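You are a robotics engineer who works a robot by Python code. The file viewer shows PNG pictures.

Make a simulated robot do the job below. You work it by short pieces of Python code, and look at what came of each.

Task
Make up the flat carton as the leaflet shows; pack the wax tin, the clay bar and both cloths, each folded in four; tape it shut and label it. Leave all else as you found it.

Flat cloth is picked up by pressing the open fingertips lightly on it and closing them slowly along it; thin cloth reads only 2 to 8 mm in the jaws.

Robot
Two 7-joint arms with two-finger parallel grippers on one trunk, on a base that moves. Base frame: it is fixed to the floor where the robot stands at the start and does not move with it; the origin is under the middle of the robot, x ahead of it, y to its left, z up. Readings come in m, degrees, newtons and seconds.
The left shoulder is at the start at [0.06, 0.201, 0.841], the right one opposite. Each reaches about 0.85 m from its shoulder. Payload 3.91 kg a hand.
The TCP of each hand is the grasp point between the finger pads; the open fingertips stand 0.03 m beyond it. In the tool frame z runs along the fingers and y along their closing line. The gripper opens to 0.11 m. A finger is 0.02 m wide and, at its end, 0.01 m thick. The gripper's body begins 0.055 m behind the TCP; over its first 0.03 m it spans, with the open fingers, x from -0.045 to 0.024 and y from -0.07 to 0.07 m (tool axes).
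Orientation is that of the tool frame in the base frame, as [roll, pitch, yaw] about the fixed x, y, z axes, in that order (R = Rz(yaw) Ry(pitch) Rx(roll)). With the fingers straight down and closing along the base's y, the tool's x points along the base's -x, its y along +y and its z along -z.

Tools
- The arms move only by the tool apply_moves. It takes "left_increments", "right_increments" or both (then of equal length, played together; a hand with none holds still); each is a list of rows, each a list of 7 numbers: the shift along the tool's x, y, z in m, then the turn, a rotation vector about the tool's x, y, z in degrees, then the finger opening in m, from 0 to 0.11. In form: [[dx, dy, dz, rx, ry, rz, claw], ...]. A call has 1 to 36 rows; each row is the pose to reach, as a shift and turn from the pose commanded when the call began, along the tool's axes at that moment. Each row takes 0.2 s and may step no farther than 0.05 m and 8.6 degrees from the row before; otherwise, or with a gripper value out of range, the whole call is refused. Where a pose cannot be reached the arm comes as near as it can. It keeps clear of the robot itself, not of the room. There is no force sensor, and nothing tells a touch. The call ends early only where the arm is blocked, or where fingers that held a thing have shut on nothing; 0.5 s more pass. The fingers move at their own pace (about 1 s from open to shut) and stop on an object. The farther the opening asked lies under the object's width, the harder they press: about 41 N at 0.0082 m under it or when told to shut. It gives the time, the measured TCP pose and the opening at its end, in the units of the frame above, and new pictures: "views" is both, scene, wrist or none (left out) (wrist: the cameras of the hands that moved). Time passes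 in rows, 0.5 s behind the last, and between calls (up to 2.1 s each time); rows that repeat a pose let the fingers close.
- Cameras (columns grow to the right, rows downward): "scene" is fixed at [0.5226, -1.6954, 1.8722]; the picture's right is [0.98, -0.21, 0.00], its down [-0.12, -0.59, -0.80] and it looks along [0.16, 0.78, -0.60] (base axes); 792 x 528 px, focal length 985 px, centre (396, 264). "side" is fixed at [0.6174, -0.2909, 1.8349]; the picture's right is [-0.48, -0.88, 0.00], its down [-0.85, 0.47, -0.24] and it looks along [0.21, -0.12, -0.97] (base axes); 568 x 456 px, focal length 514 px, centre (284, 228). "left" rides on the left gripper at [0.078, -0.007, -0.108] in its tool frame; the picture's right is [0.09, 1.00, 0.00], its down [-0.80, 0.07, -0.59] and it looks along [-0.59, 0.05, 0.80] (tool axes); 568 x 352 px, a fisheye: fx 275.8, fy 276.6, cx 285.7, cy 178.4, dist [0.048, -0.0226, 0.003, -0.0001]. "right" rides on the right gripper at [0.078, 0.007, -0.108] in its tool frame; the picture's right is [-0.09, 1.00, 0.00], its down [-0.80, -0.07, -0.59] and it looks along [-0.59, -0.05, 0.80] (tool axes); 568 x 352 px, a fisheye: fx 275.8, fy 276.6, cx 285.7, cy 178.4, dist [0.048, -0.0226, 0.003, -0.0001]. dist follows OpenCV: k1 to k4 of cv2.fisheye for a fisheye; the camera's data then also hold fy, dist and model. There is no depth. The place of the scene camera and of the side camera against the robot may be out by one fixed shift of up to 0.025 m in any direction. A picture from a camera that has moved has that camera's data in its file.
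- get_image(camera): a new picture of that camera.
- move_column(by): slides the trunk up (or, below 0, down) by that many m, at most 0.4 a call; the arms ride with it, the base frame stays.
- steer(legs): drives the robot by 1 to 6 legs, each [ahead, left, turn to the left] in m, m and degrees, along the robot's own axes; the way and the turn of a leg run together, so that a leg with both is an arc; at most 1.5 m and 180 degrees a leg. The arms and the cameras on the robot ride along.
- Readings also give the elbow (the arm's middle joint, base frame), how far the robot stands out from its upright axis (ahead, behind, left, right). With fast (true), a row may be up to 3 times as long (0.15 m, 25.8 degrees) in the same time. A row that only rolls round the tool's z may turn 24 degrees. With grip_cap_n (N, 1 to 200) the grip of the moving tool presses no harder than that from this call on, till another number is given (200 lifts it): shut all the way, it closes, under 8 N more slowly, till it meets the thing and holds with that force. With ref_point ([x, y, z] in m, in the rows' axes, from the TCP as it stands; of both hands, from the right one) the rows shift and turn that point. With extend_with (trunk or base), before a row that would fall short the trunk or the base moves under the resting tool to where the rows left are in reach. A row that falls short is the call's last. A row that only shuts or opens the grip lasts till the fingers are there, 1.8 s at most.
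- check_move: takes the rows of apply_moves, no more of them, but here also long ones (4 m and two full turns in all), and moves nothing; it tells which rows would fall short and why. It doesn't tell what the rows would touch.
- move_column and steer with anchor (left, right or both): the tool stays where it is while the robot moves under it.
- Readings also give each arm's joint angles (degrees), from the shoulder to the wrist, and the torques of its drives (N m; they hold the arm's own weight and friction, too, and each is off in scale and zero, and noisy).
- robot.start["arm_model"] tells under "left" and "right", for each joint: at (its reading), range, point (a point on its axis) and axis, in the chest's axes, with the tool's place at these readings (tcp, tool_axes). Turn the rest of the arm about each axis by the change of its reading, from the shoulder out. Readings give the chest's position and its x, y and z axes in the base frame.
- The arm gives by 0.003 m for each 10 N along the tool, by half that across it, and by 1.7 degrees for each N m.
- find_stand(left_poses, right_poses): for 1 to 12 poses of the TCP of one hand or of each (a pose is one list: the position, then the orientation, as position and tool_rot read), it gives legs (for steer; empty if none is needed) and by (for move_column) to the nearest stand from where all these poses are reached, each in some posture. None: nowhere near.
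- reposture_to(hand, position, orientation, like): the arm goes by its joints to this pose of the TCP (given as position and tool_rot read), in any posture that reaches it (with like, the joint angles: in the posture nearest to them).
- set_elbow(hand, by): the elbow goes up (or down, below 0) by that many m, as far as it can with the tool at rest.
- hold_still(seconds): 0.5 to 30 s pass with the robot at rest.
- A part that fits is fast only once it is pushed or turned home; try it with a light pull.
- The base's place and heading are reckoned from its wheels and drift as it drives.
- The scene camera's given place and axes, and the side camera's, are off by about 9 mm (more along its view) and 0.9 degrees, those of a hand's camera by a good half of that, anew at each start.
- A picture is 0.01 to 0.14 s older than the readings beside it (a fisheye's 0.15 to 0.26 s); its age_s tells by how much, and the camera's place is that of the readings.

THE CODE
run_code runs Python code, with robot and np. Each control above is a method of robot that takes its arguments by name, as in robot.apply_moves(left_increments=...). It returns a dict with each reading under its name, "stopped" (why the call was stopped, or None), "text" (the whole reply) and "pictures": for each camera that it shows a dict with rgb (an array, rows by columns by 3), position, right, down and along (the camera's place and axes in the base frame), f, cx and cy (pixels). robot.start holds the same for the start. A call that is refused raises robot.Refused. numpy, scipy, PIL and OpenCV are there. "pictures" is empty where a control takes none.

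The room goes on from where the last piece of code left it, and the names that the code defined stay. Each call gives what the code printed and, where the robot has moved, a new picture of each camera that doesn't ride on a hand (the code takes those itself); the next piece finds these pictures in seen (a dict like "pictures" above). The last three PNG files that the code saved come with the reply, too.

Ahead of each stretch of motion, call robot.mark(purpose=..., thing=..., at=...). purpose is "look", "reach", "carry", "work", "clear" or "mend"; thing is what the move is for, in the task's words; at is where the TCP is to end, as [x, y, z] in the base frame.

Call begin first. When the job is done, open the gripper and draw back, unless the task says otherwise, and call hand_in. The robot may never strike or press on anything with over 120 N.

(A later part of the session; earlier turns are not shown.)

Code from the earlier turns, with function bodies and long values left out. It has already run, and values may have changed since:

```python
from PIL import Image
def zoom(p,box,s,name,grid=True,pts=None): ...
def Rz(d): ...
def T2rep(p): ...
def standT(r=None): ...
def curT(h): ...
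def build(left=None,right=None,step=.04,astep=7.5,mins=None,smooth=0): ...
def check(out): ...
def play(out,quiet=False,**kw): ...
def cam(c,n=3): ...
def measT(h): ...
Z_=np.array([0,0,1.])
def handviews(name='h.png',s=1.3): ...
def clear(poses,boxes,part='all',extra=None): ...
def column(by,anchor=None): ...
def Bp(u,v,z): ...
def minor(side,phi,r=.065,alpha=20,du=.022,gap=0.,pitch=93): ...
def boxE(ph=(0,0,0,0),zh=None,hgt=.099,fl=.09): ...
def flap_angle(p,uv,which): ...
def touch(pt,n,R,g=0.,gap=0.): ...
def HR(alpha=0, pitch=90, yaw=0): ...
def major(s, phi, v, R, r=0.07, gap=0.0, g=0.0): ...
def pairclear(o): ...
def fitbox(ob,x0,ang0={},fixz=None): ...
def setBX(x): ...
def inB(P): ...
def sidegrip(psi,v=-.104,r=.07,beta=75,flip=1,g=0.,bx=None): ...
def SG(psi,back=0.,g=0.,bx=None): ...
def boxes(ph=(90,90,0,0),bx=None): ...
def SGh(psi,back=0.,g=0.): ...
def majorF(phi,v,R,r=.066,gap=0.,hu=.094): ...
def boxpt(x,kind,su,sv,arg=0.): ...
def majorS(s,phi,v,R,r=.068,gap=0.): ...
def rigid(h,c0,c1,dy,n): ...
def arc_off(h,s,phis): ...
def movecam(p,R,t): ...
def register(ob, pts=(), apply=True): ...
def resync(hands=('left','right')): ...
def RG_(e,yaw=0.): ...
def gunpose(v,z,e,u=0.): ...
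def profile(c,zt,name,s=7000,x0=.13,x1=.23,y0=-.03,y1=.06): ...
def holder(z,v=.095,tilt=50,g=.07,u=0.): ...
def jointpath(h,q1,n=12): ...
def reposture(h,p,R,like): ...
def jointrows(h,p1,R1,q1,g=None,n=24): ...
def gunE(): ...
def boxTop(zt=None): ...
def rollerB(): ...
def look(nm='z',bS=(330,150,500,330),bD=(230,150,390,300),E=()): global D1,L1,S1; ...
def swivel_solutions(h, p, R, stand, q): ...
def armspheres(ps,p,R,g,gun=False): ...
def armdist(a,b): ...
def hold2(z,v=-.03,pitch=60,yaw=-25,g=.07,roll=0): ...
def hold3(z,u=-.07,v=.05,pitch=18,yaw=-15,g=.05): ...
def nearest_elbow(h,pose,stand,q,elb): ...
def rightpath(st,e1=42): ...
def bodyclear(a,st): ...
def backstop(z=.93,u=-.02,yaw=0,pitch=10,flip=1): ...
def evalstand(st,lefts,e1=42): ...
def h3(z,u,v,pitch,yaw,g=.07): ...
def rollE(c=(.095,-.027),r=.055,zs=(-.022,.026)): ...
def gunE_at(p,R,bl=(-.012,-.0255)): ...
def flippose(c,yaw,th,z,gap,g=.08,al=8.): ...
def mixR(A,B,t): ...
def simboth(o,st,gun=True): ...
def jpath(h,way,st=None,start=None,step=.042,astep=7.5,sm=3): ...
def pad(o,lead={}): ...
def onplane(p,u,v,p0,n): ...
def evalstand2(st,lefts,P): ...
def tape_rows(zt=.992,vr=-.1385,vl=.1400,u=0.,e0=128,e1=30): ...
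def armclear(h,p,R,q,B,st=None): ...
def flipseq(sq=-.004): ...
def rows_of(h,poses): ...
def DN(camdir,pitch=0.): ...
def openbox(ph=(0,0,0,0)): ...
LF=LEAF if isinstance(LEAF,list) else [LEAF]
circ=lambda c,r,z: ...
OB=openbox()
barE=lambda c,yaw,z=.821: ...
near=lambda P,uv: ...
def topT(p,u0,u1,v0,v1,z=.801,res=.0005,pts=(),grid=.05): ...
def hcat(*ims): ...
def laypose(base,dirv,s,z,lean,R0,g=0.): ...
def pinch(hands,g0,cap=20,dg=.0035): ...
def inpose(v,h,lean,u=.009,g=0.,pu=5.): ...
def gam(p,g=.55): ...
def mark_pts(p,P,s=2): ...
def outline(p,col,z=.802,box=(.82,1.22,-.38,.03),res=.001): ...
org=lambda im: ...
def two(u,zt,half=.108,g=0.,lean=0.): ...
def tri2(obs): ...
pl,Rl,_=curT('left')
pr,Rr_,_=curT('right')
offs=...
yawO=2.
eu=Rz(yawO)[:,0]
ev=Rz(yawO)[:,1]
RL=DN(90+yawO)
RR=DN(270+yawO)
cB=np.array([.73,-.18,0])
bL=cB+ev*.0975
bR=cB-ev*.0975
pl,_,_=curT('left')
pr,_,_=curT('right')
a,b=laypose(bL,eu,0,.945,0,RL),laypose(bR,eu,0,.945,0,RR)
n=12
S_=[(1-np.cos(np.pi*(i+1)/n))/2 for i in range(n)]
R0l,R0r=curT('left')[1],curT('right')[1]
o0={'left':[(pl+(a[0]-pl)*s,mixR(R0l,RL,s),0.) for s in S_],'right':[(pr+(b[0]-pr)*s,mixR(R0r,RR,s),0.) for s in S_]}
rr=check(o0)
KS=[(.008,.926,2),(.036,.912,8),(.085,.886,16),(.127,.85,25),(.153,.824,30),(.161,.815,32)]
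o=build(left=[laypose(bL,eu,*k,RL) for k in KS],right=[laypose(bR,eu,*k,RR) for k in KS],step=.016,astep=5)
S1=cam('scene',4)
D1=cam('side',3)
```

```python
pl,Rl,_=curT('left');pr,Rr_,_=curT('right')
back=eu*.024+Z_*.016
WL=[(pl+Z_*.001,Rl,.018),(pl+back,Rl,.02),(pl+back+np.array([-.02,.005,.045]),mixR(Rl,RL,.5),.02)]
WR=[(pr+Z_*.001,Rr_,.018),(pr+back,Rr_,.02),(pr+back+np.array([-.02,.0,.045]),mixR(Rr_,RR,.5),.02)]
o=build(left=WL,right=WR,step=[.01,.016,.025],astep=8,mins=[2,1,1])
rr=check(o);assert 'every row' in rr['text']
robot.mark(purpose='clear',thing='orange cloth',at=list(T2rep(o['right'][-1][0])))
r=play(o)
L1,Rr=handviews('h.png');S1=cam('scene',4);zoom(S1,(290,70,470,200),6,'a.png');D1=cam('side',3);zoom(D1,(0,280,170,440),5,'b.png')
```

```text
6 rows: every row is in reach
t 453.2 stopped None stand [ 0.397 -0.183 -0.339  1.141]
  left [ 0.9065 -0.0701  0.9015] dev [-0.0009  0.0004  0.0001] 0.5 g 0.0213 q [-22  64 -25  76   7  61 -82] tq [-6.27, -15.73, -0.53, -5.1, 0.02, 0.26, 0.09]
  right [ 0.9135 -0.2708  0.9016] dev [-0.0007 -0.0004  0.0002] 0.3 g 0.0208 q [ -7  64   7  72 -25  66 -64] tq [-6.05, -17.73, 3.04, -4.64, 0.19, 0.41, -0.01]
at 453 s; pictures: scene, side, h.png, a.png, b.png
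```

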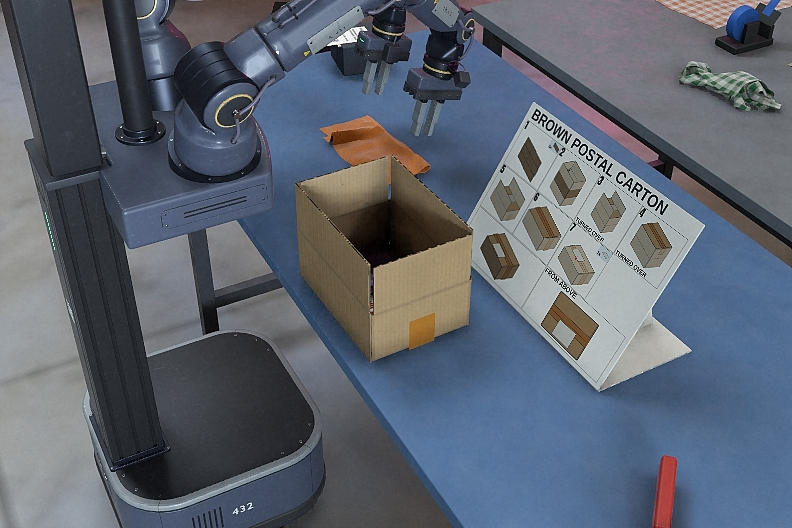

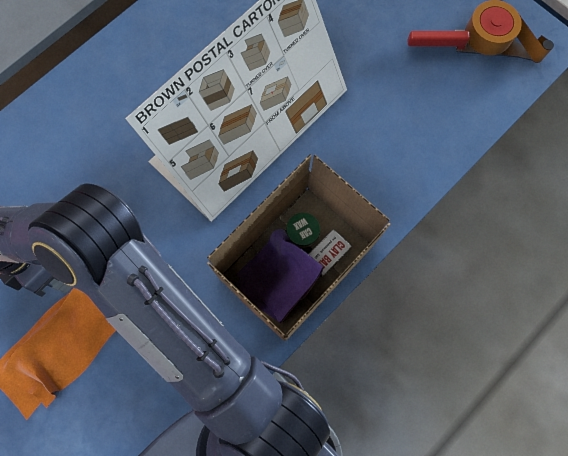

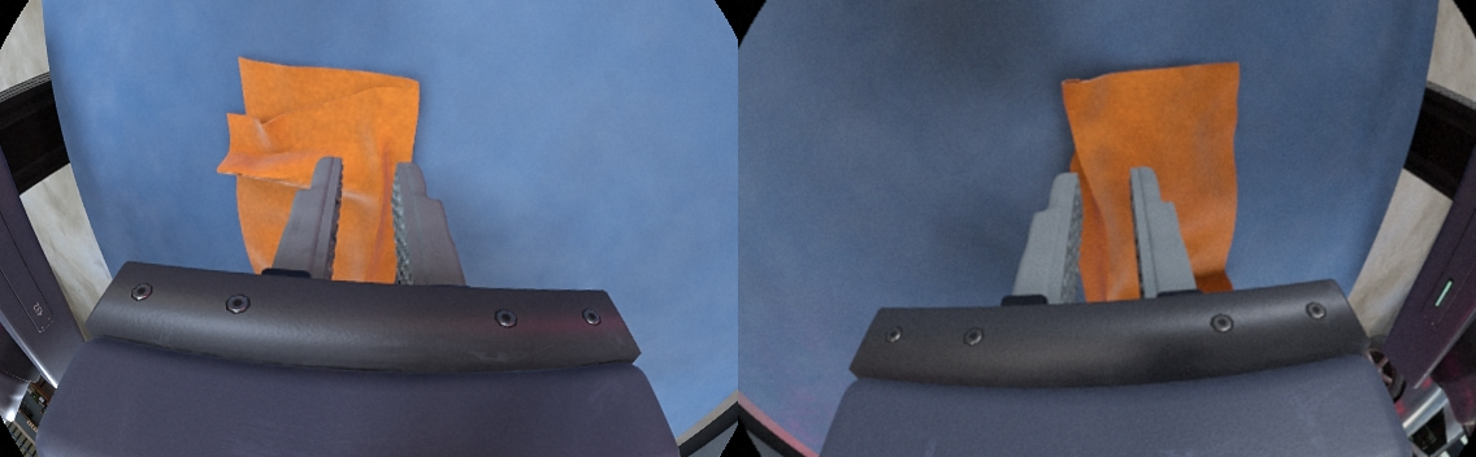

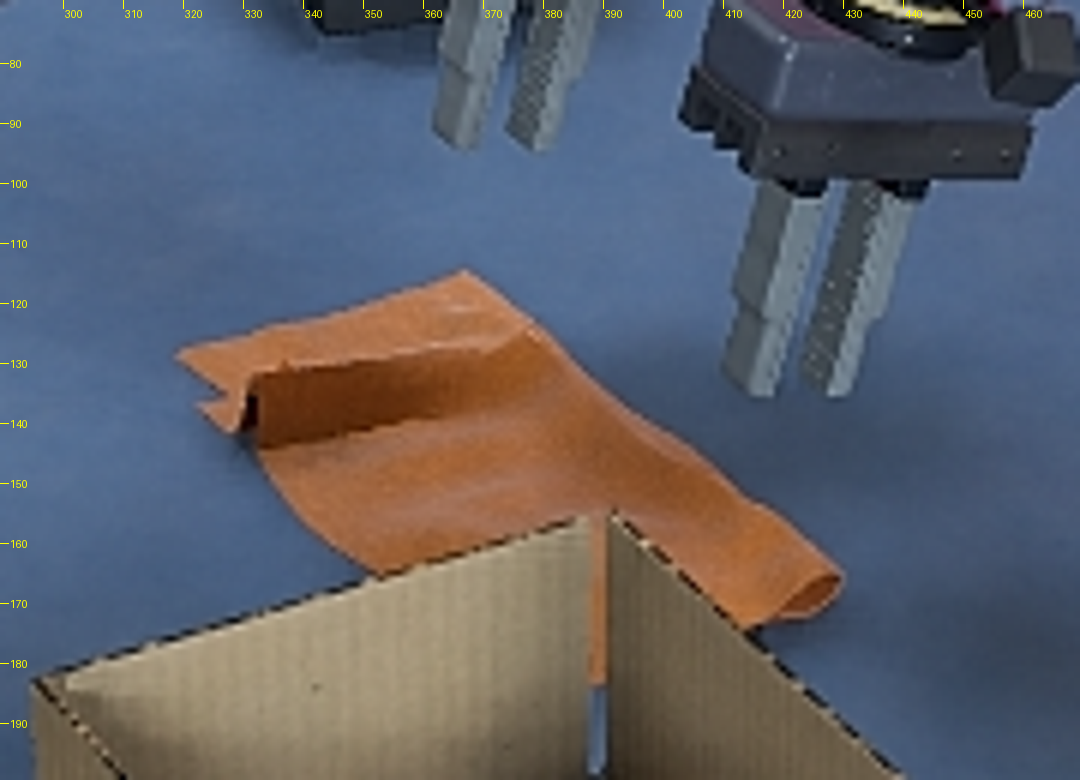

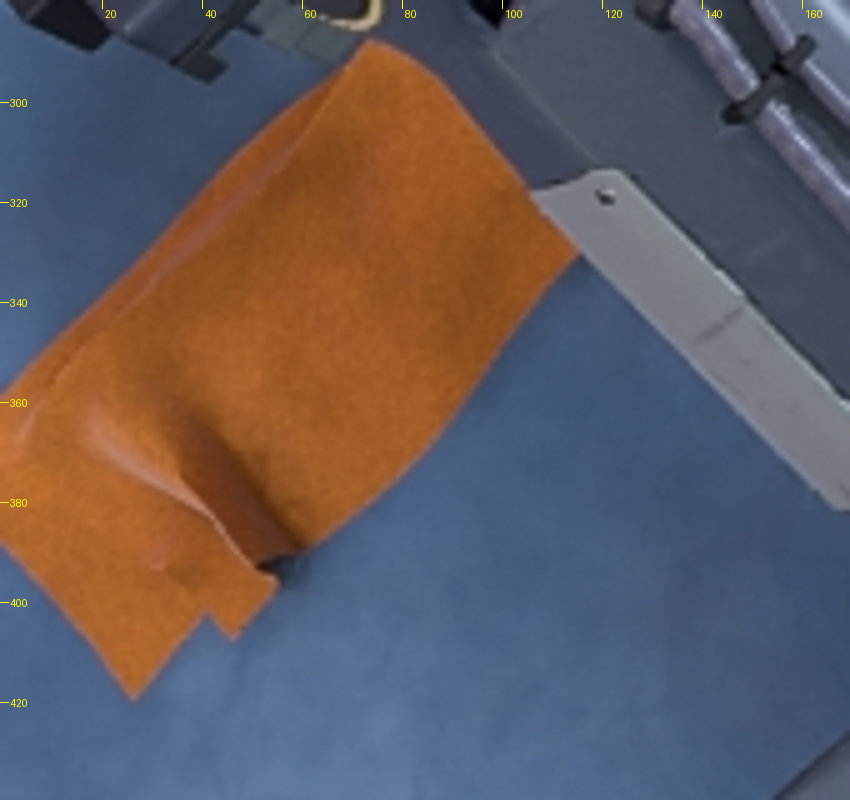

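```python
L1=cam('left',3);Rr=cam('right',3);S1=cam('scene',4);D1=cam('side',4)
B_=(.71,.95,-.34,-.01)
a=topT(L1,*B_,z=.803,res=.0005);b=topT(Rr,*B_,z=.803,res=.0005);c=topT(D1,*B_,z=.803,res=.0005);d=topT(S1,*B_,z=.803,res=.0005)
im=Image.new('RGB',(a.width*2,a.height*2));im.paste(a,(0,0));im.paste(b,(a.width,0));im.paste(c,(0,a.height));im.paste(d,(a.width,a.height));im.save('a.png')
zoom(L1,(150,30,340,220),5,'b.png')
print(tri2([(S1,(331.5,132)),(L1,(167,131.5))]))
```

```text
(array([ 0.784, -0.112,  0.828]), array([ 0.9,  0.3, -0.3, -0.2]))
at 453 s; pictures: a.png, b.png
```

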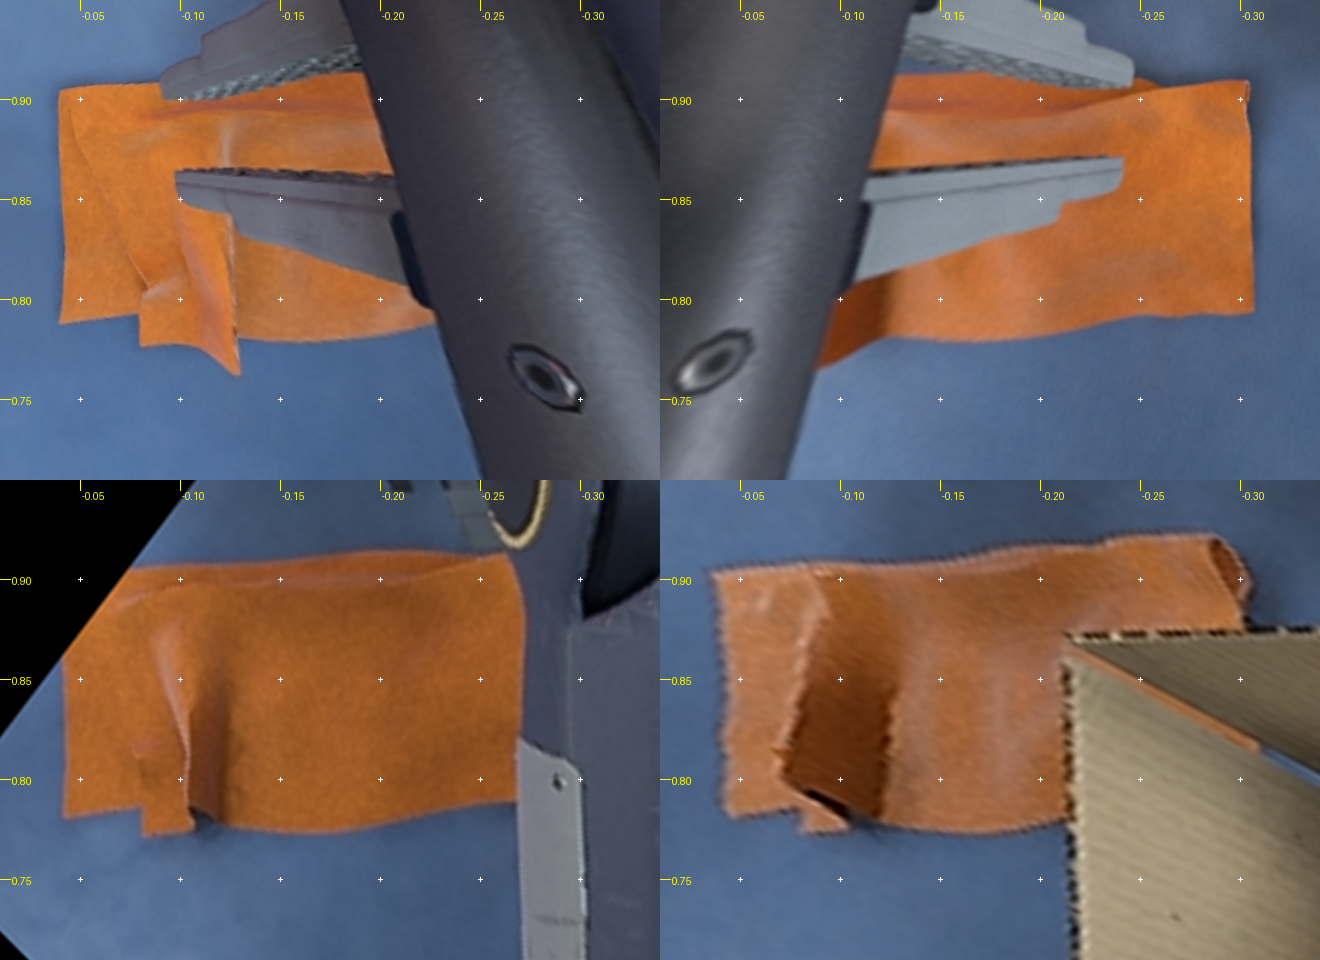

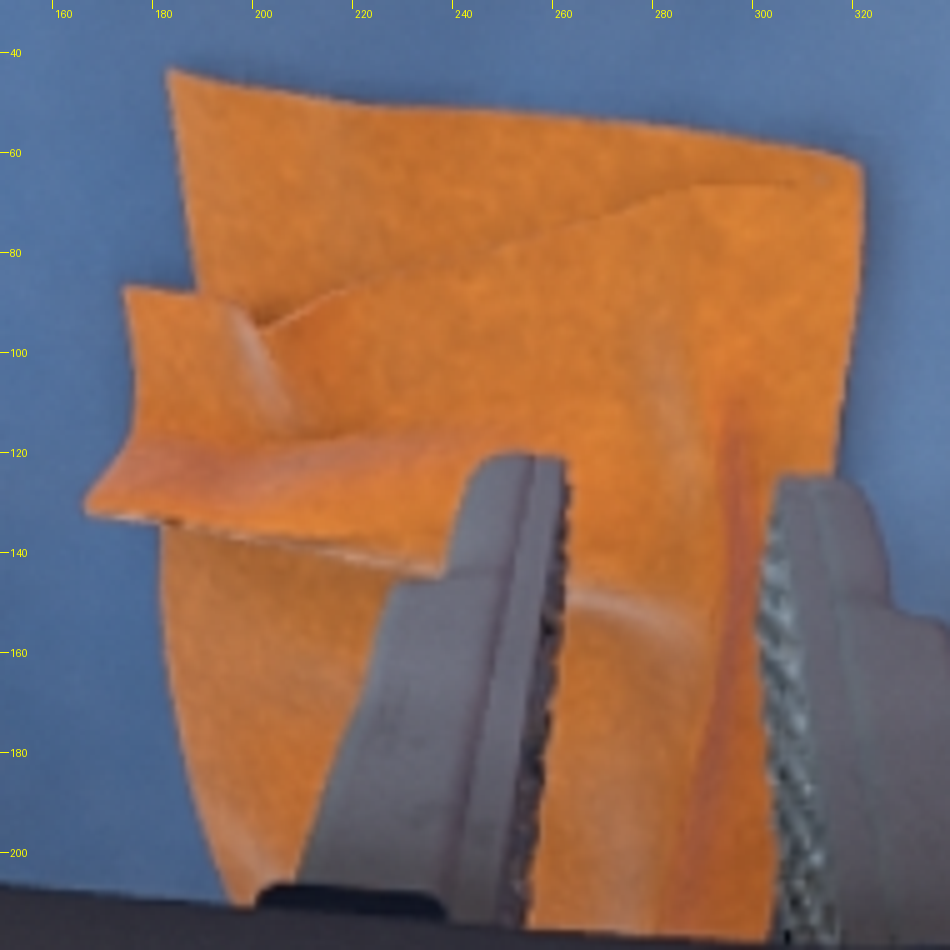

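```python
R2=DN(181);cs=np.array([.814,-.111,0])
WL=[(np.array([.87,.03,.97]),DN(90,0),.03),(np.array([.80,.12,1.03]),DN(90),.03),None,None]
WR=[(np.array([.875,-.215,.915]),DN(232),.03),(cs+Z_*.885,R2,.036),(cs+Z_*.842,R2,.036),(cs+Z_*.8295,R2,.036)]
o=build(left=WL,right=WR,step=[.035,.035,.02,.005],astep=8)
rr=check(o);simboth(o,standT(),gun=False)
assert 'every row' in rr['text']
robot.mark(purpose='mend',thing='orange cloth',at=list(T2rep(o['right'][-1][0])))
r=play(o)
Rr=cam('right',2);zoom(Rr,(0,0,568,352),2,'b.png',grid=False)
```

```text
19 rows: every row is in reach
left err 0.0000 mar 41 [[-22.0, 61.0, -25.0, 80.0, 5.0, 58.0, -83.0], [-19.0, 44.0, -25.0, 97.0, -4.0, 44.0, -86.0], [-15.0, 31.0, -25.0, 106.0, -11.0, 43.0, -88.0], [-9.0, 20.0, -24.0, 111.0, -16.0, 47.0, -93.0], [-7.0, 20.0, -21.0, 111.0, -17.0, 48.0, -91.0]] [ -5.  19. -20. 111. -18.  48. -91.]
right err 0.0000 mar 44 [[-8.0, 63.0, 6.0, 75.0, -24.0, 62.0, -57.0], [-20.0, 58.0, -3.0, 89.0, -21.0, 44.0, -24.0], [-34.0, 61.0, -11.0, 93.0, -13.0, 38.0, 8.0], [-45.0, 66.0, -16.0, 91.0, -2.0, 35.0, 38.0], [-43.0, 73.0, -15.0, 89.0, -3.0, 31.0, 39.0]] [-43.  74. -15.  89.  -4.  30.  39.]
arms [0.1, 0.109, 0.115, 0.122, 0.126, 0.126, 0.121, 0.118, 0.117, 0.119, 0.124, 0.127, 0.124, 0.125, 0.127, 0.129, 0.13, 0.13, 0.131]
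t 458.1 stopped None stand [ 0.397 -0.183 -0.339  1.141]
  left [0.799  0.1209 1.0306] dev [-0.001   0.0009  0.0006] 0.5 g 0.0312 q [-21  21 -38 112  -9  46 -99] tq [-4.09, -6.94, -0.14, -5.03, -0.18, -0.05, 0.15]
  right [ 0.8127 -0.1094  0.8324] dev [-0.0013  0.0016  0.0029] 0.1 g 0.0348 q [-44  73 -16  90  -2  30  38] tq [-3.23, -14.07, -0.22, -2.77, -0.09, 0.07, -0.01]
at 458 s; pictures: scene, side, b.png
```

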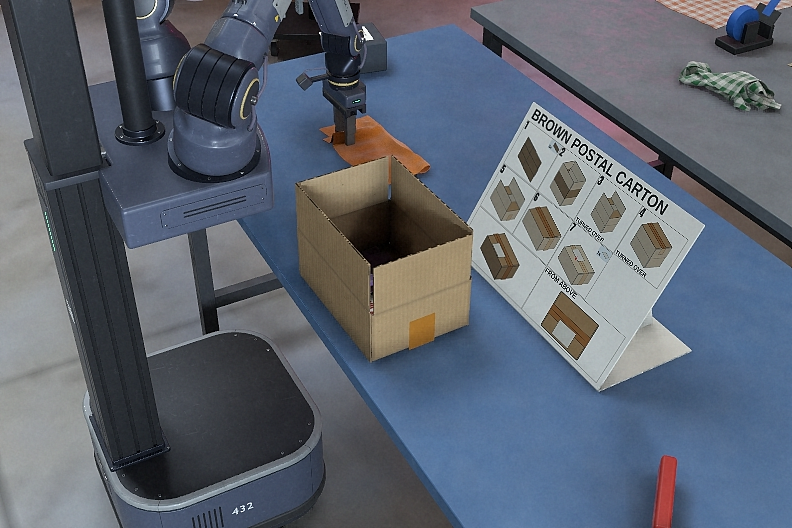

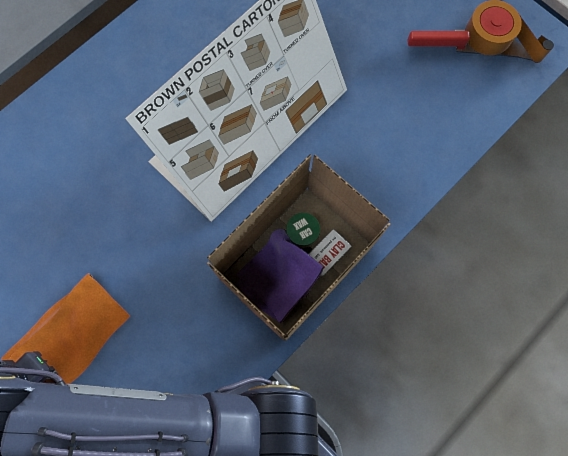

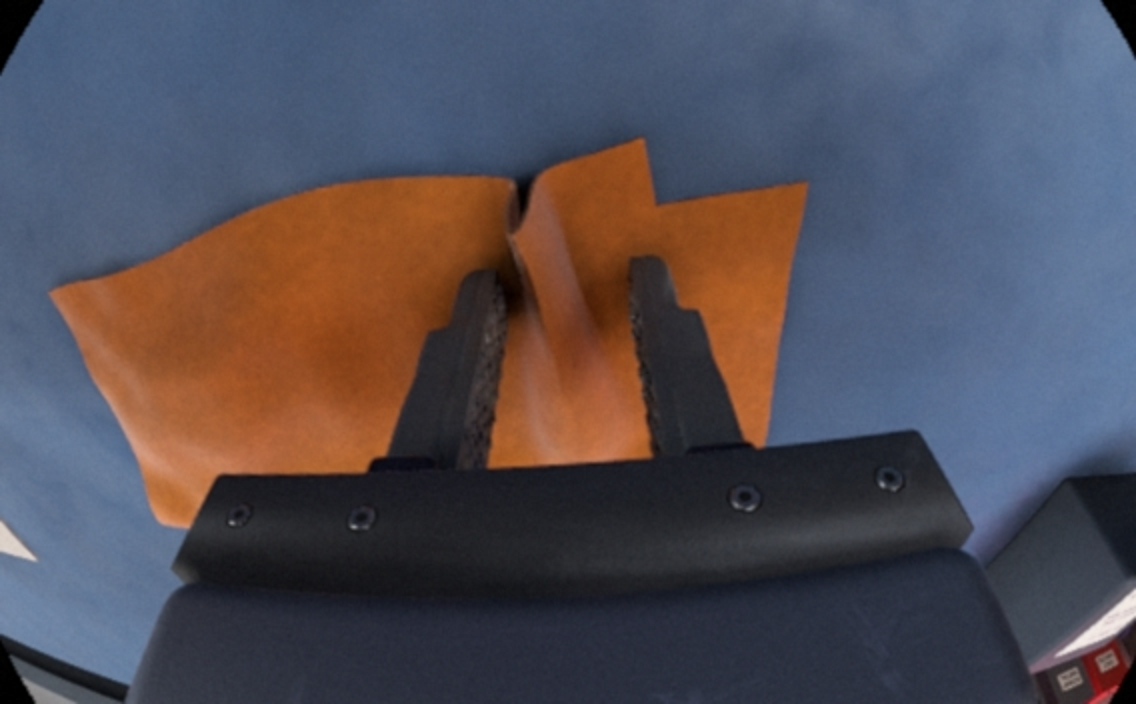

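```python
p0,R0,_=curT('right');n=8;dg=.004
o={'right':[(p0+np.array([.0004*i,(i-.8)*dg/2 if i>1 else .0004,0]),R0,.036+dg*min(i,n)) for i in range(1,n+2)]}
o['right'][-1]=(p0+np.array([.0036,n*dg/2,0]),R0,.036+n*dg)
r=play(o)
Rr=cam('right',2);zoom(Rr,(0,0,568,352),2,'b.png',grid=False)
```

```text
t 460.4 stopped None stand [ 0.397 -0.183 -0.339  1.141]
  left [0.799  0.1208 1.0307] dev [-0.001   0.0008  0.0007] 0.5 g 0.0312 q [-21  21 -38 112  -9  46 -99] tq [-3.68, -6.54, 0.04, -5.02, -0.08, -0.15, 0.11]
  right [ 0.817  -0.0944  0.8323] dev [-0.0006  0.0006  0.0028] 0.3 g 0.0679 q [-44  75 -15  87  -1  32  38] tq [-4.07, -13.94, 0.33, -3.78, 0.08, -0.22, 0.04]
at 460 s; pictures: scene, side, b.png
```

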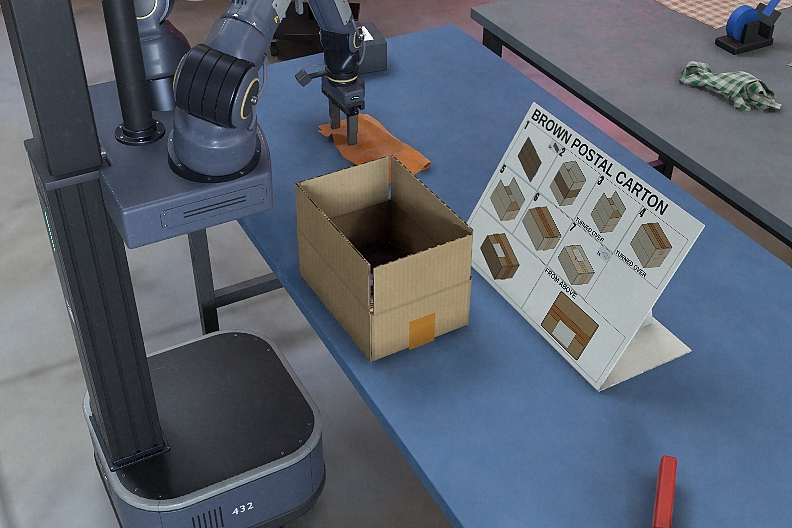

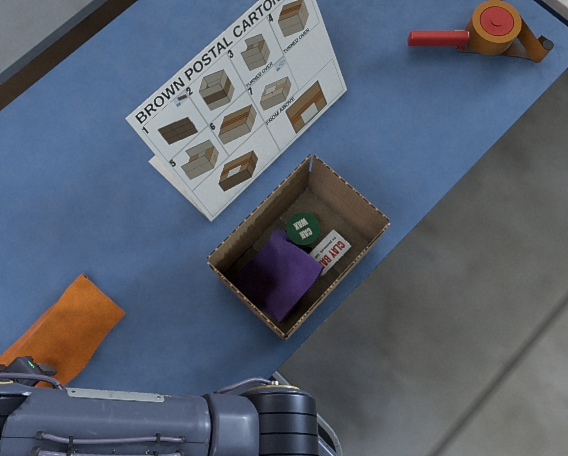

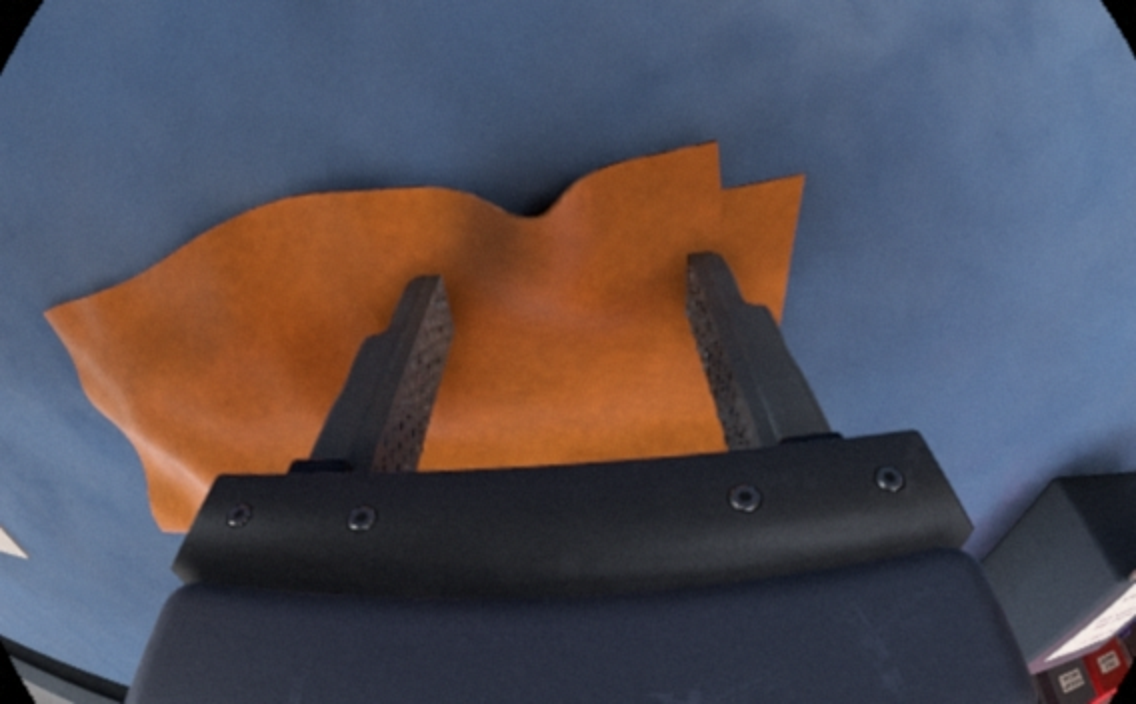

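```python
p0,R0,g0=curT('right');c2=np.array([.85,-.165,0]);R2=DN(183)
o=build(right=[(p0+Z_*.022,R0,g0),(c2+Z_*.875,R2,.06)],step=[.012,.03])
robot.mark(purpose='reach',thing='orange cloth',at=list(T2rep(c2+Z_*.8285)))
r=play(o)
Rr=cam('right',3);S1=cam('scene',4);D1=cam('side',3)
B_=(.72,.96,-.34,.0)
hcat(topT(Rr,*B_,z=.803,res=.0005,pts=[measT('right')[0]]),topT(S1,*B_,z=.803,res=.0005,pts=[measT('right')[0]])).save('a.png')
zoom(Rr,(0,0,568,352),2,'b.png',grid=False);zoom(S1,(300,90,450,190),7,'c.png')
```

```text
t 461.8 stopped None stand [ 0.397 -0.183 -0.339  1.141]
  left [0.7992 0.1206 1.0308] dev [-0.0008  0.0006  0.0008] 0.5 g 0.0312 q [-21  21 -38 112  -9  46 -99] tq [-3.88, -6.97, -0.13, -4.88, -0.17, -0.11, 0.17]
  right [ 0.849  -0.1648  0.8755] dev [-0.001   0.0002  0.0005] 0.2 g 0.0603 q [-37  65 -16  92  -4  34  29] tq [-5.38, -15.79, 0.07, -4.49, -0.09, 0.15, 0.03]
at 462 s; pictures: scene, side, a.png, b.png, c.png
```

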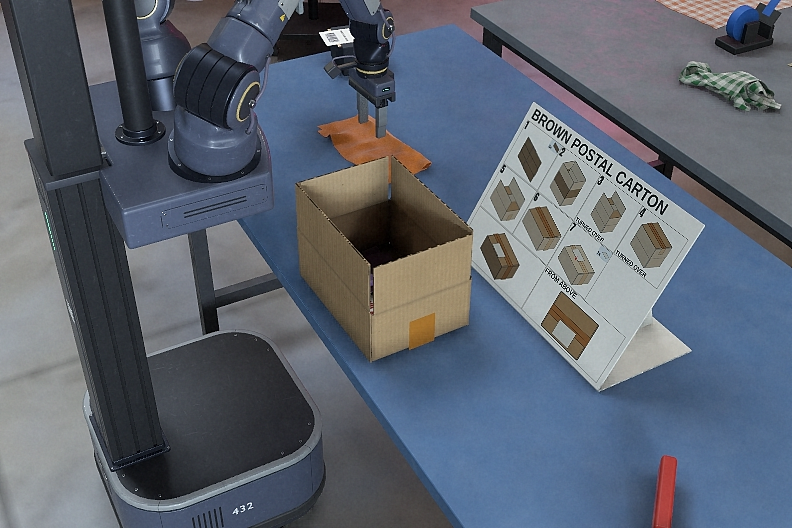

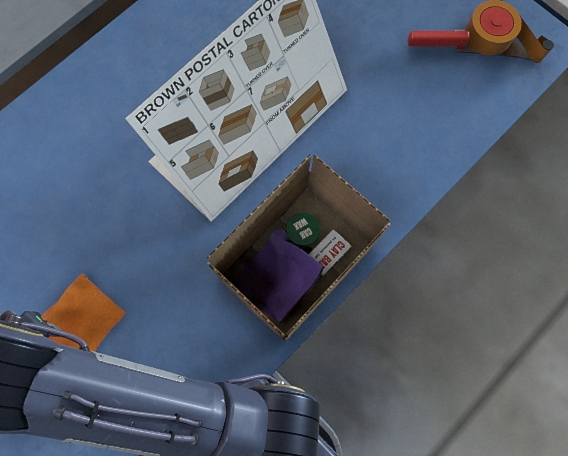

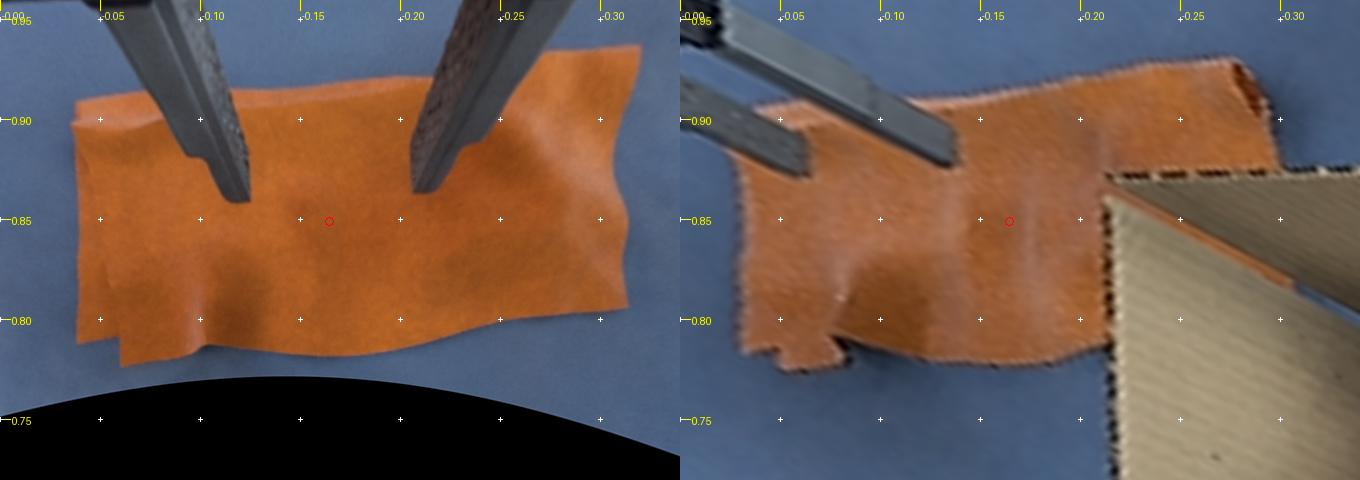

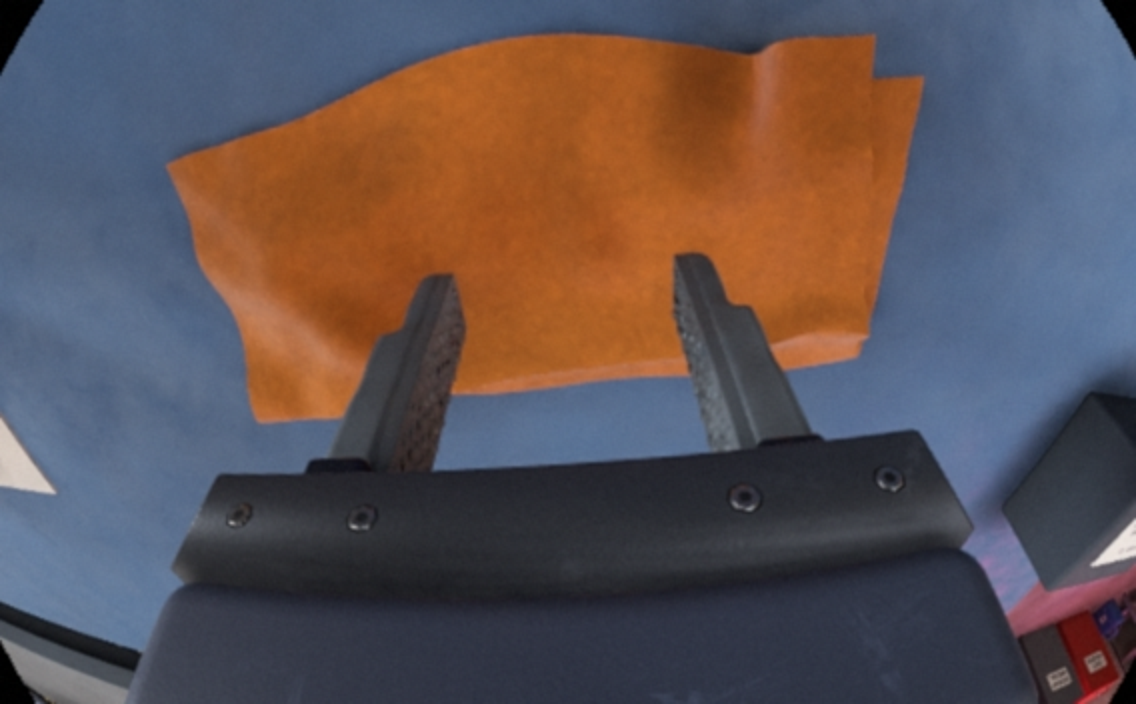

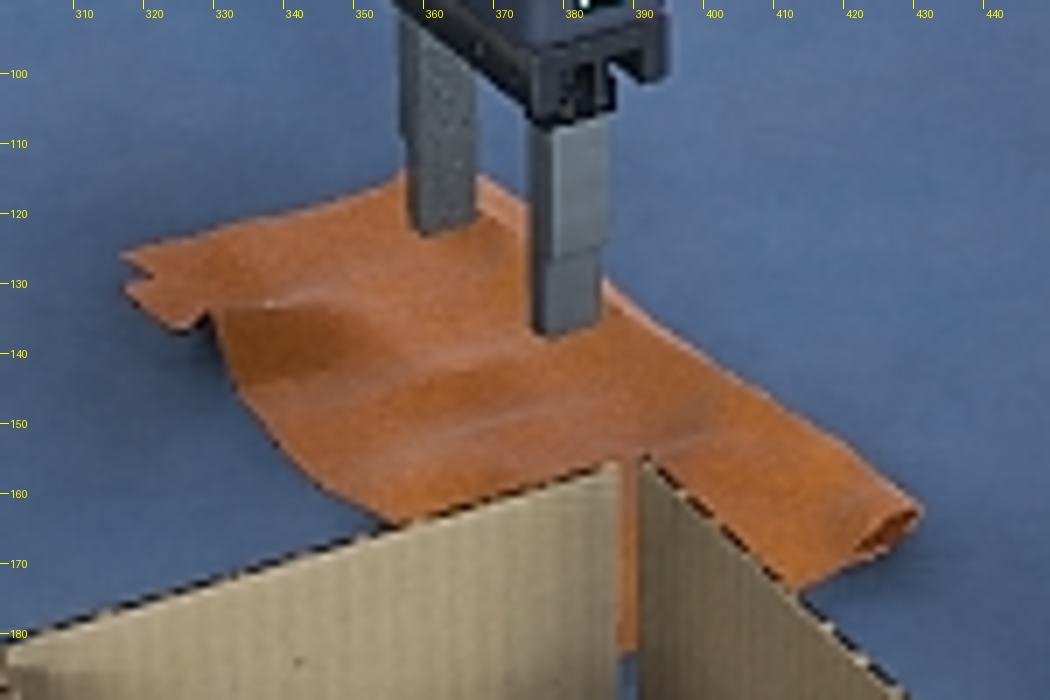

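```python
c2=np.array([.8515,-.172,0]);R2=DN(184.5)
o=build(right=[(c2+Z_*.842,R2,.066),(c2+Z_*.8285,R2,.066)],step=[.02,.005])
r=play(o)
robot.mark(purpose='work',thing='orange cloth',at=list(T2rep(c2+Z_*.975)))
p0,R0,_=curT('right');gs=np.arange(.066-.0035,.021,-.0035)
o={'right':[(p0-Z_*.00003*(i+1)+R0[:,0]*.00005*(i+1),R0,g) for i,g in enumerate(gs)]}
r=play(o,grip_cap_n=20)
Rr=cam('right',2);zoom(Rr,(60,0,510,260),2.6,'b.png',grid=False);S1=cam('scene',4);zoom(S1,(300,90,450,190),7,'c.png')
```

```text
t 463.1 stopped None stand [ 0.397 -0.183 -0.339  1.141]
  left [0.7987 0.1207 1.0309] dev [-0.0013  0.0007  0.0009] 0.5 g 0.0312 q [-21  21 -38 112  -9  46 -99] tq [-3.32, -6.13, 0.21, -5.25, -0.01, -0.23, 0.07]
  right [ 0.8506 -0.1712  0.832 ] dev [-0.0009  0.0008  0.0035] 0.4 g 0.0663 q [-34  71 -16  90  -5  30  28] tq [-4.75, -13.56, 0.59, -3.36, 0.1, -0.03, 0.03]
t 468.1 stopped None stand [ 0.397 -0.183 -0.339  1.141]
  left [0.7989 0.1207 1.0307] dev [-0.0011  0.0007  0.0007] 0.5 g 0.0312 q [-21  21 -38 112  -9  46 -99] tq [-3.68, -6.71, 0.2, -5.07, -0.08, -0.14, 0.1]
  right [ 0.8501 -0.1702  0.8319] dev [-0.0008  0.0018  0.0038] 0.4 g 0.0242 q [-35  71 -16  90  -5  29  28] tq [-3.54, -12.68, 0.29, -2.38, 0.01, -0.02, -0.02]
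at 468 s; pictures: scene, side, b.png, c.png
```

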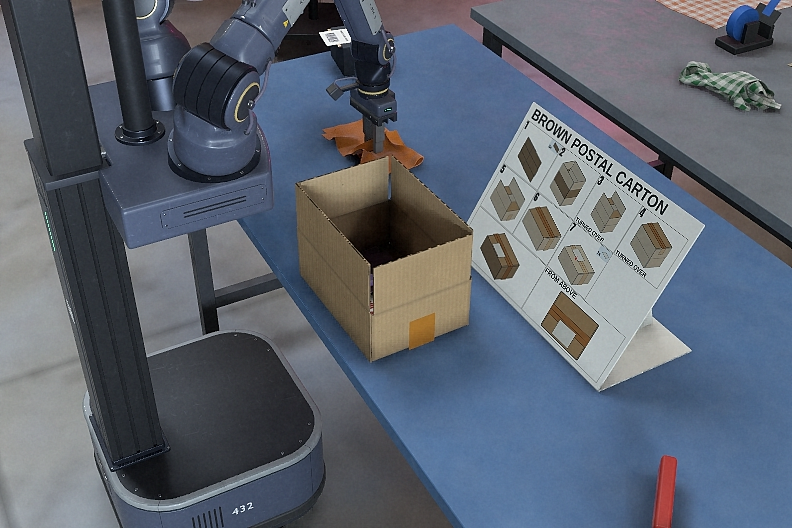

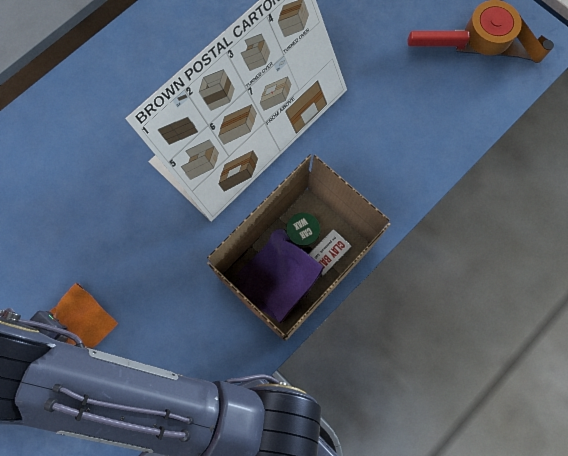

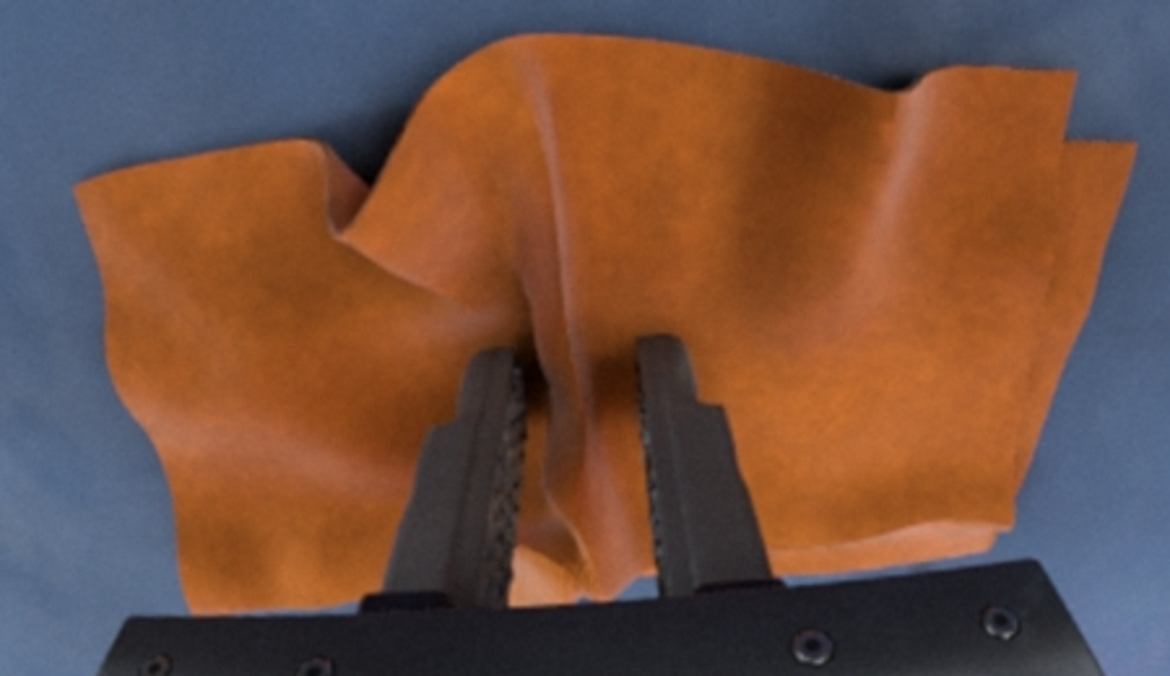

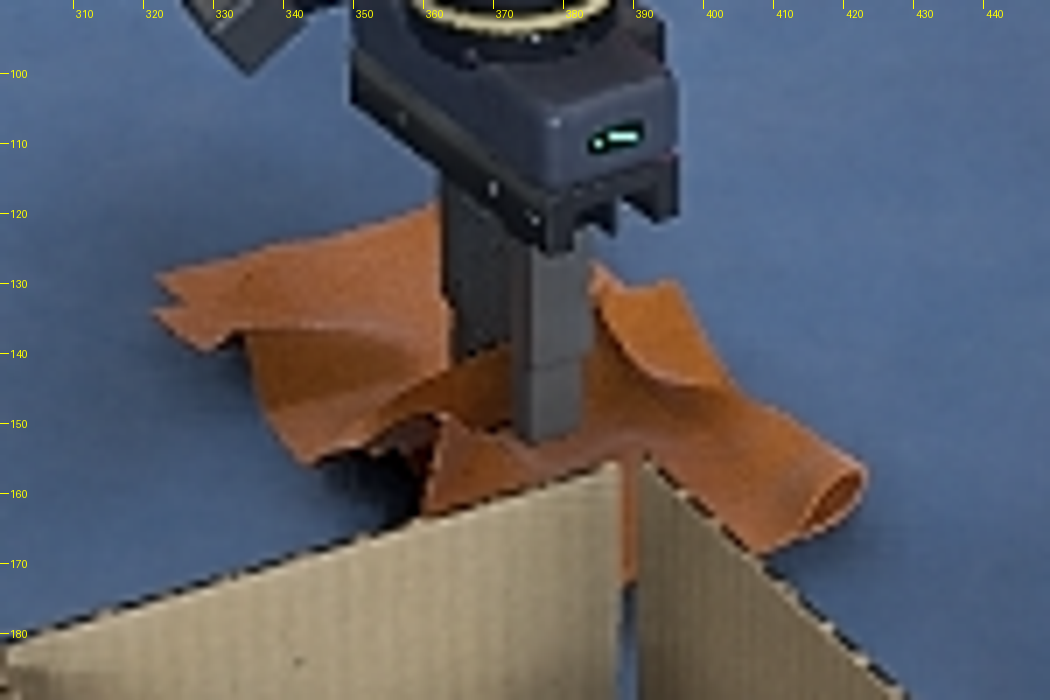

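```python
r=pinch(['right'],.024)
Rr=cam('right',2);zoom(Rr,(60,0,510,260),2.6,'b.png',grid=False);S1=cam('scene',4);zoom(S1,(300,90,450,190),7,'c.png')
```

```text
t 471.0 stopped None stand [ 0.397 -0.183 -0.339  1.141]
  left [0.7989 0.1207 1.0307] dev [-0.0011  0.0007  0.0007] 0.5 g 0.0312 q [-21  21 -38 112  -9  46 -99] tq [-3.7, -6.65, 0.09, -5.03, -0.08, -0.13, 0.11]
  right [ 0.8501 -0.1709  0.8319] dev [-0.0006  0.0011  0.0039] 0.4 g 0.0034 q [-35  71 -16  90  -5  29  28] tq [-3.64, -12.39, 0.26, -2.38, 0.01, -0.03, 0.0]
at 471 s; pictures: scene, side, b.png, c.png
```

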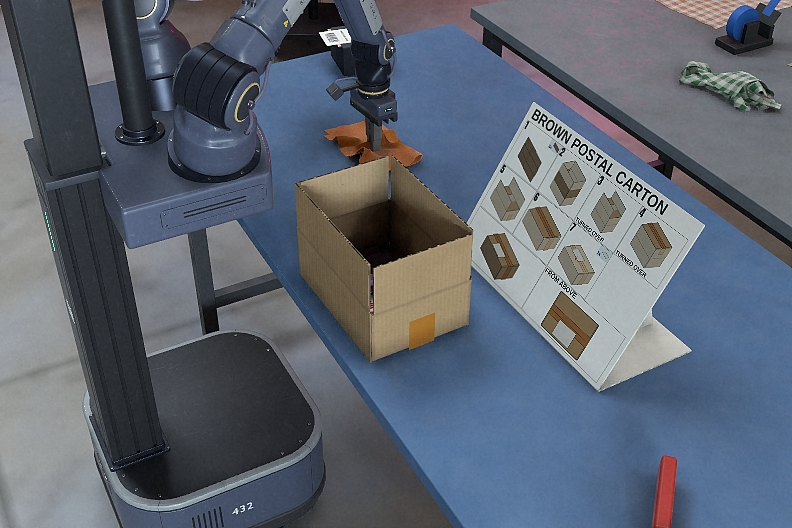

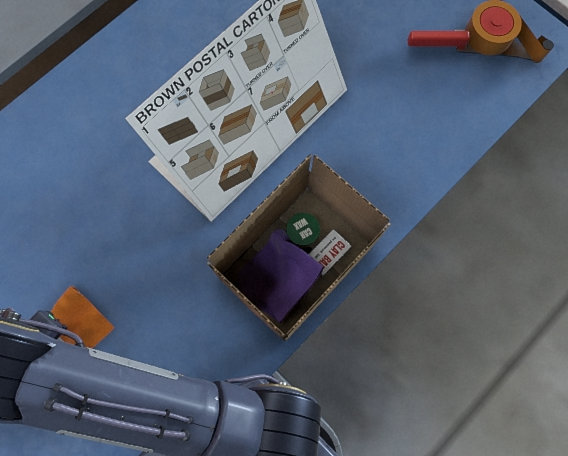

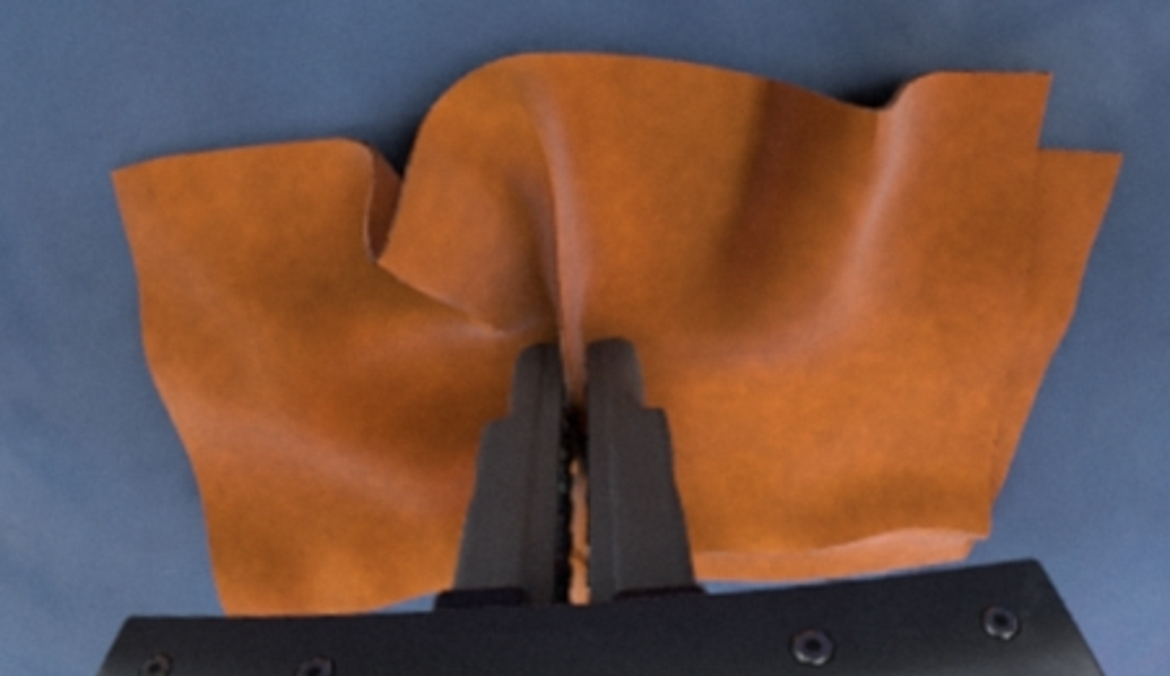

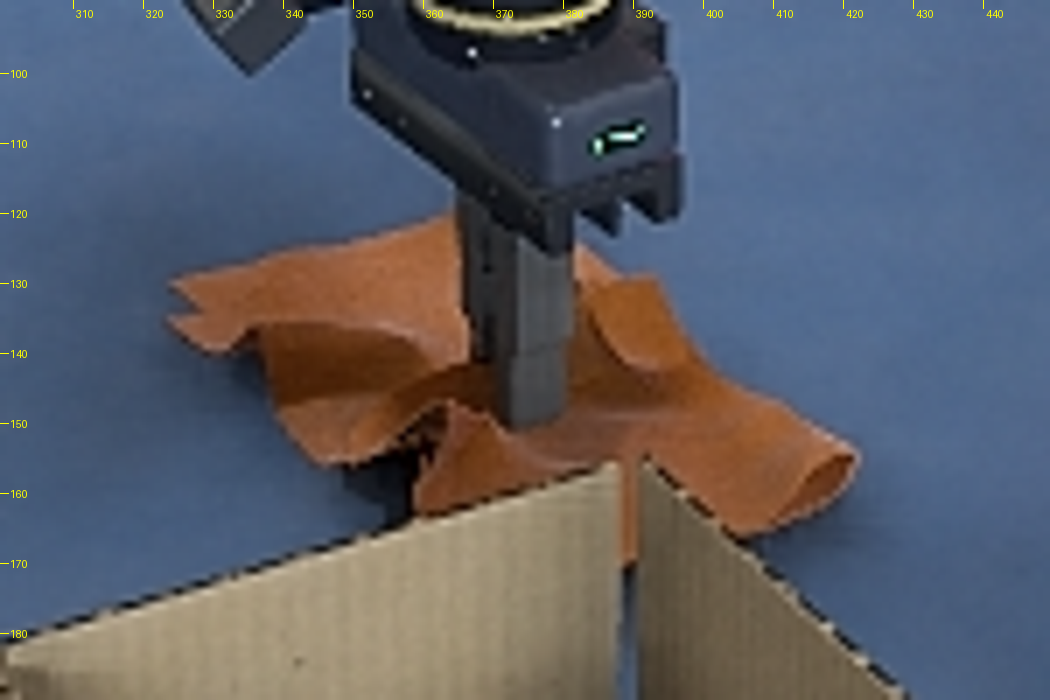

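```python
o=build(right=[(c2+Z_*.85,R2,0.),(c2+Z_*.89,R2,0.)],step=[.011,.014])
r=play(o)
Rr=cam('right',2);zoom(Rr,(60,0,510,260),2.6,'b.png',grid=False);S1=cam('scene',4);zoom(S1,(300,80,450,190),7,'c.png')
```

```text
t 473.2 stopped None stand [ 0.397 -0.183 -0.339  1.141]
  left [0.7992 0.1208 1.0307] dev [-0.0008  0.0008  0.0007] 0.5 g 0.0312 q [-21  21 -38 112  -9  46 -99] tq [-3.6, -6.6, 0.08, -5.11, -0.09, -0.15, 0.12]
  right [ 0.8499 -0.1722  0.8899] dev [-0.0016 -0.0002 -0.0001] 0.3 g 0.0034 q [-37  62 -17  93  -5  35  28] tq [-4.47, -16.16, 0.22, -4.26, -0.02, 0.05, 0.0]
at 473 s; pictures: scene, side, b.png, c.png
```

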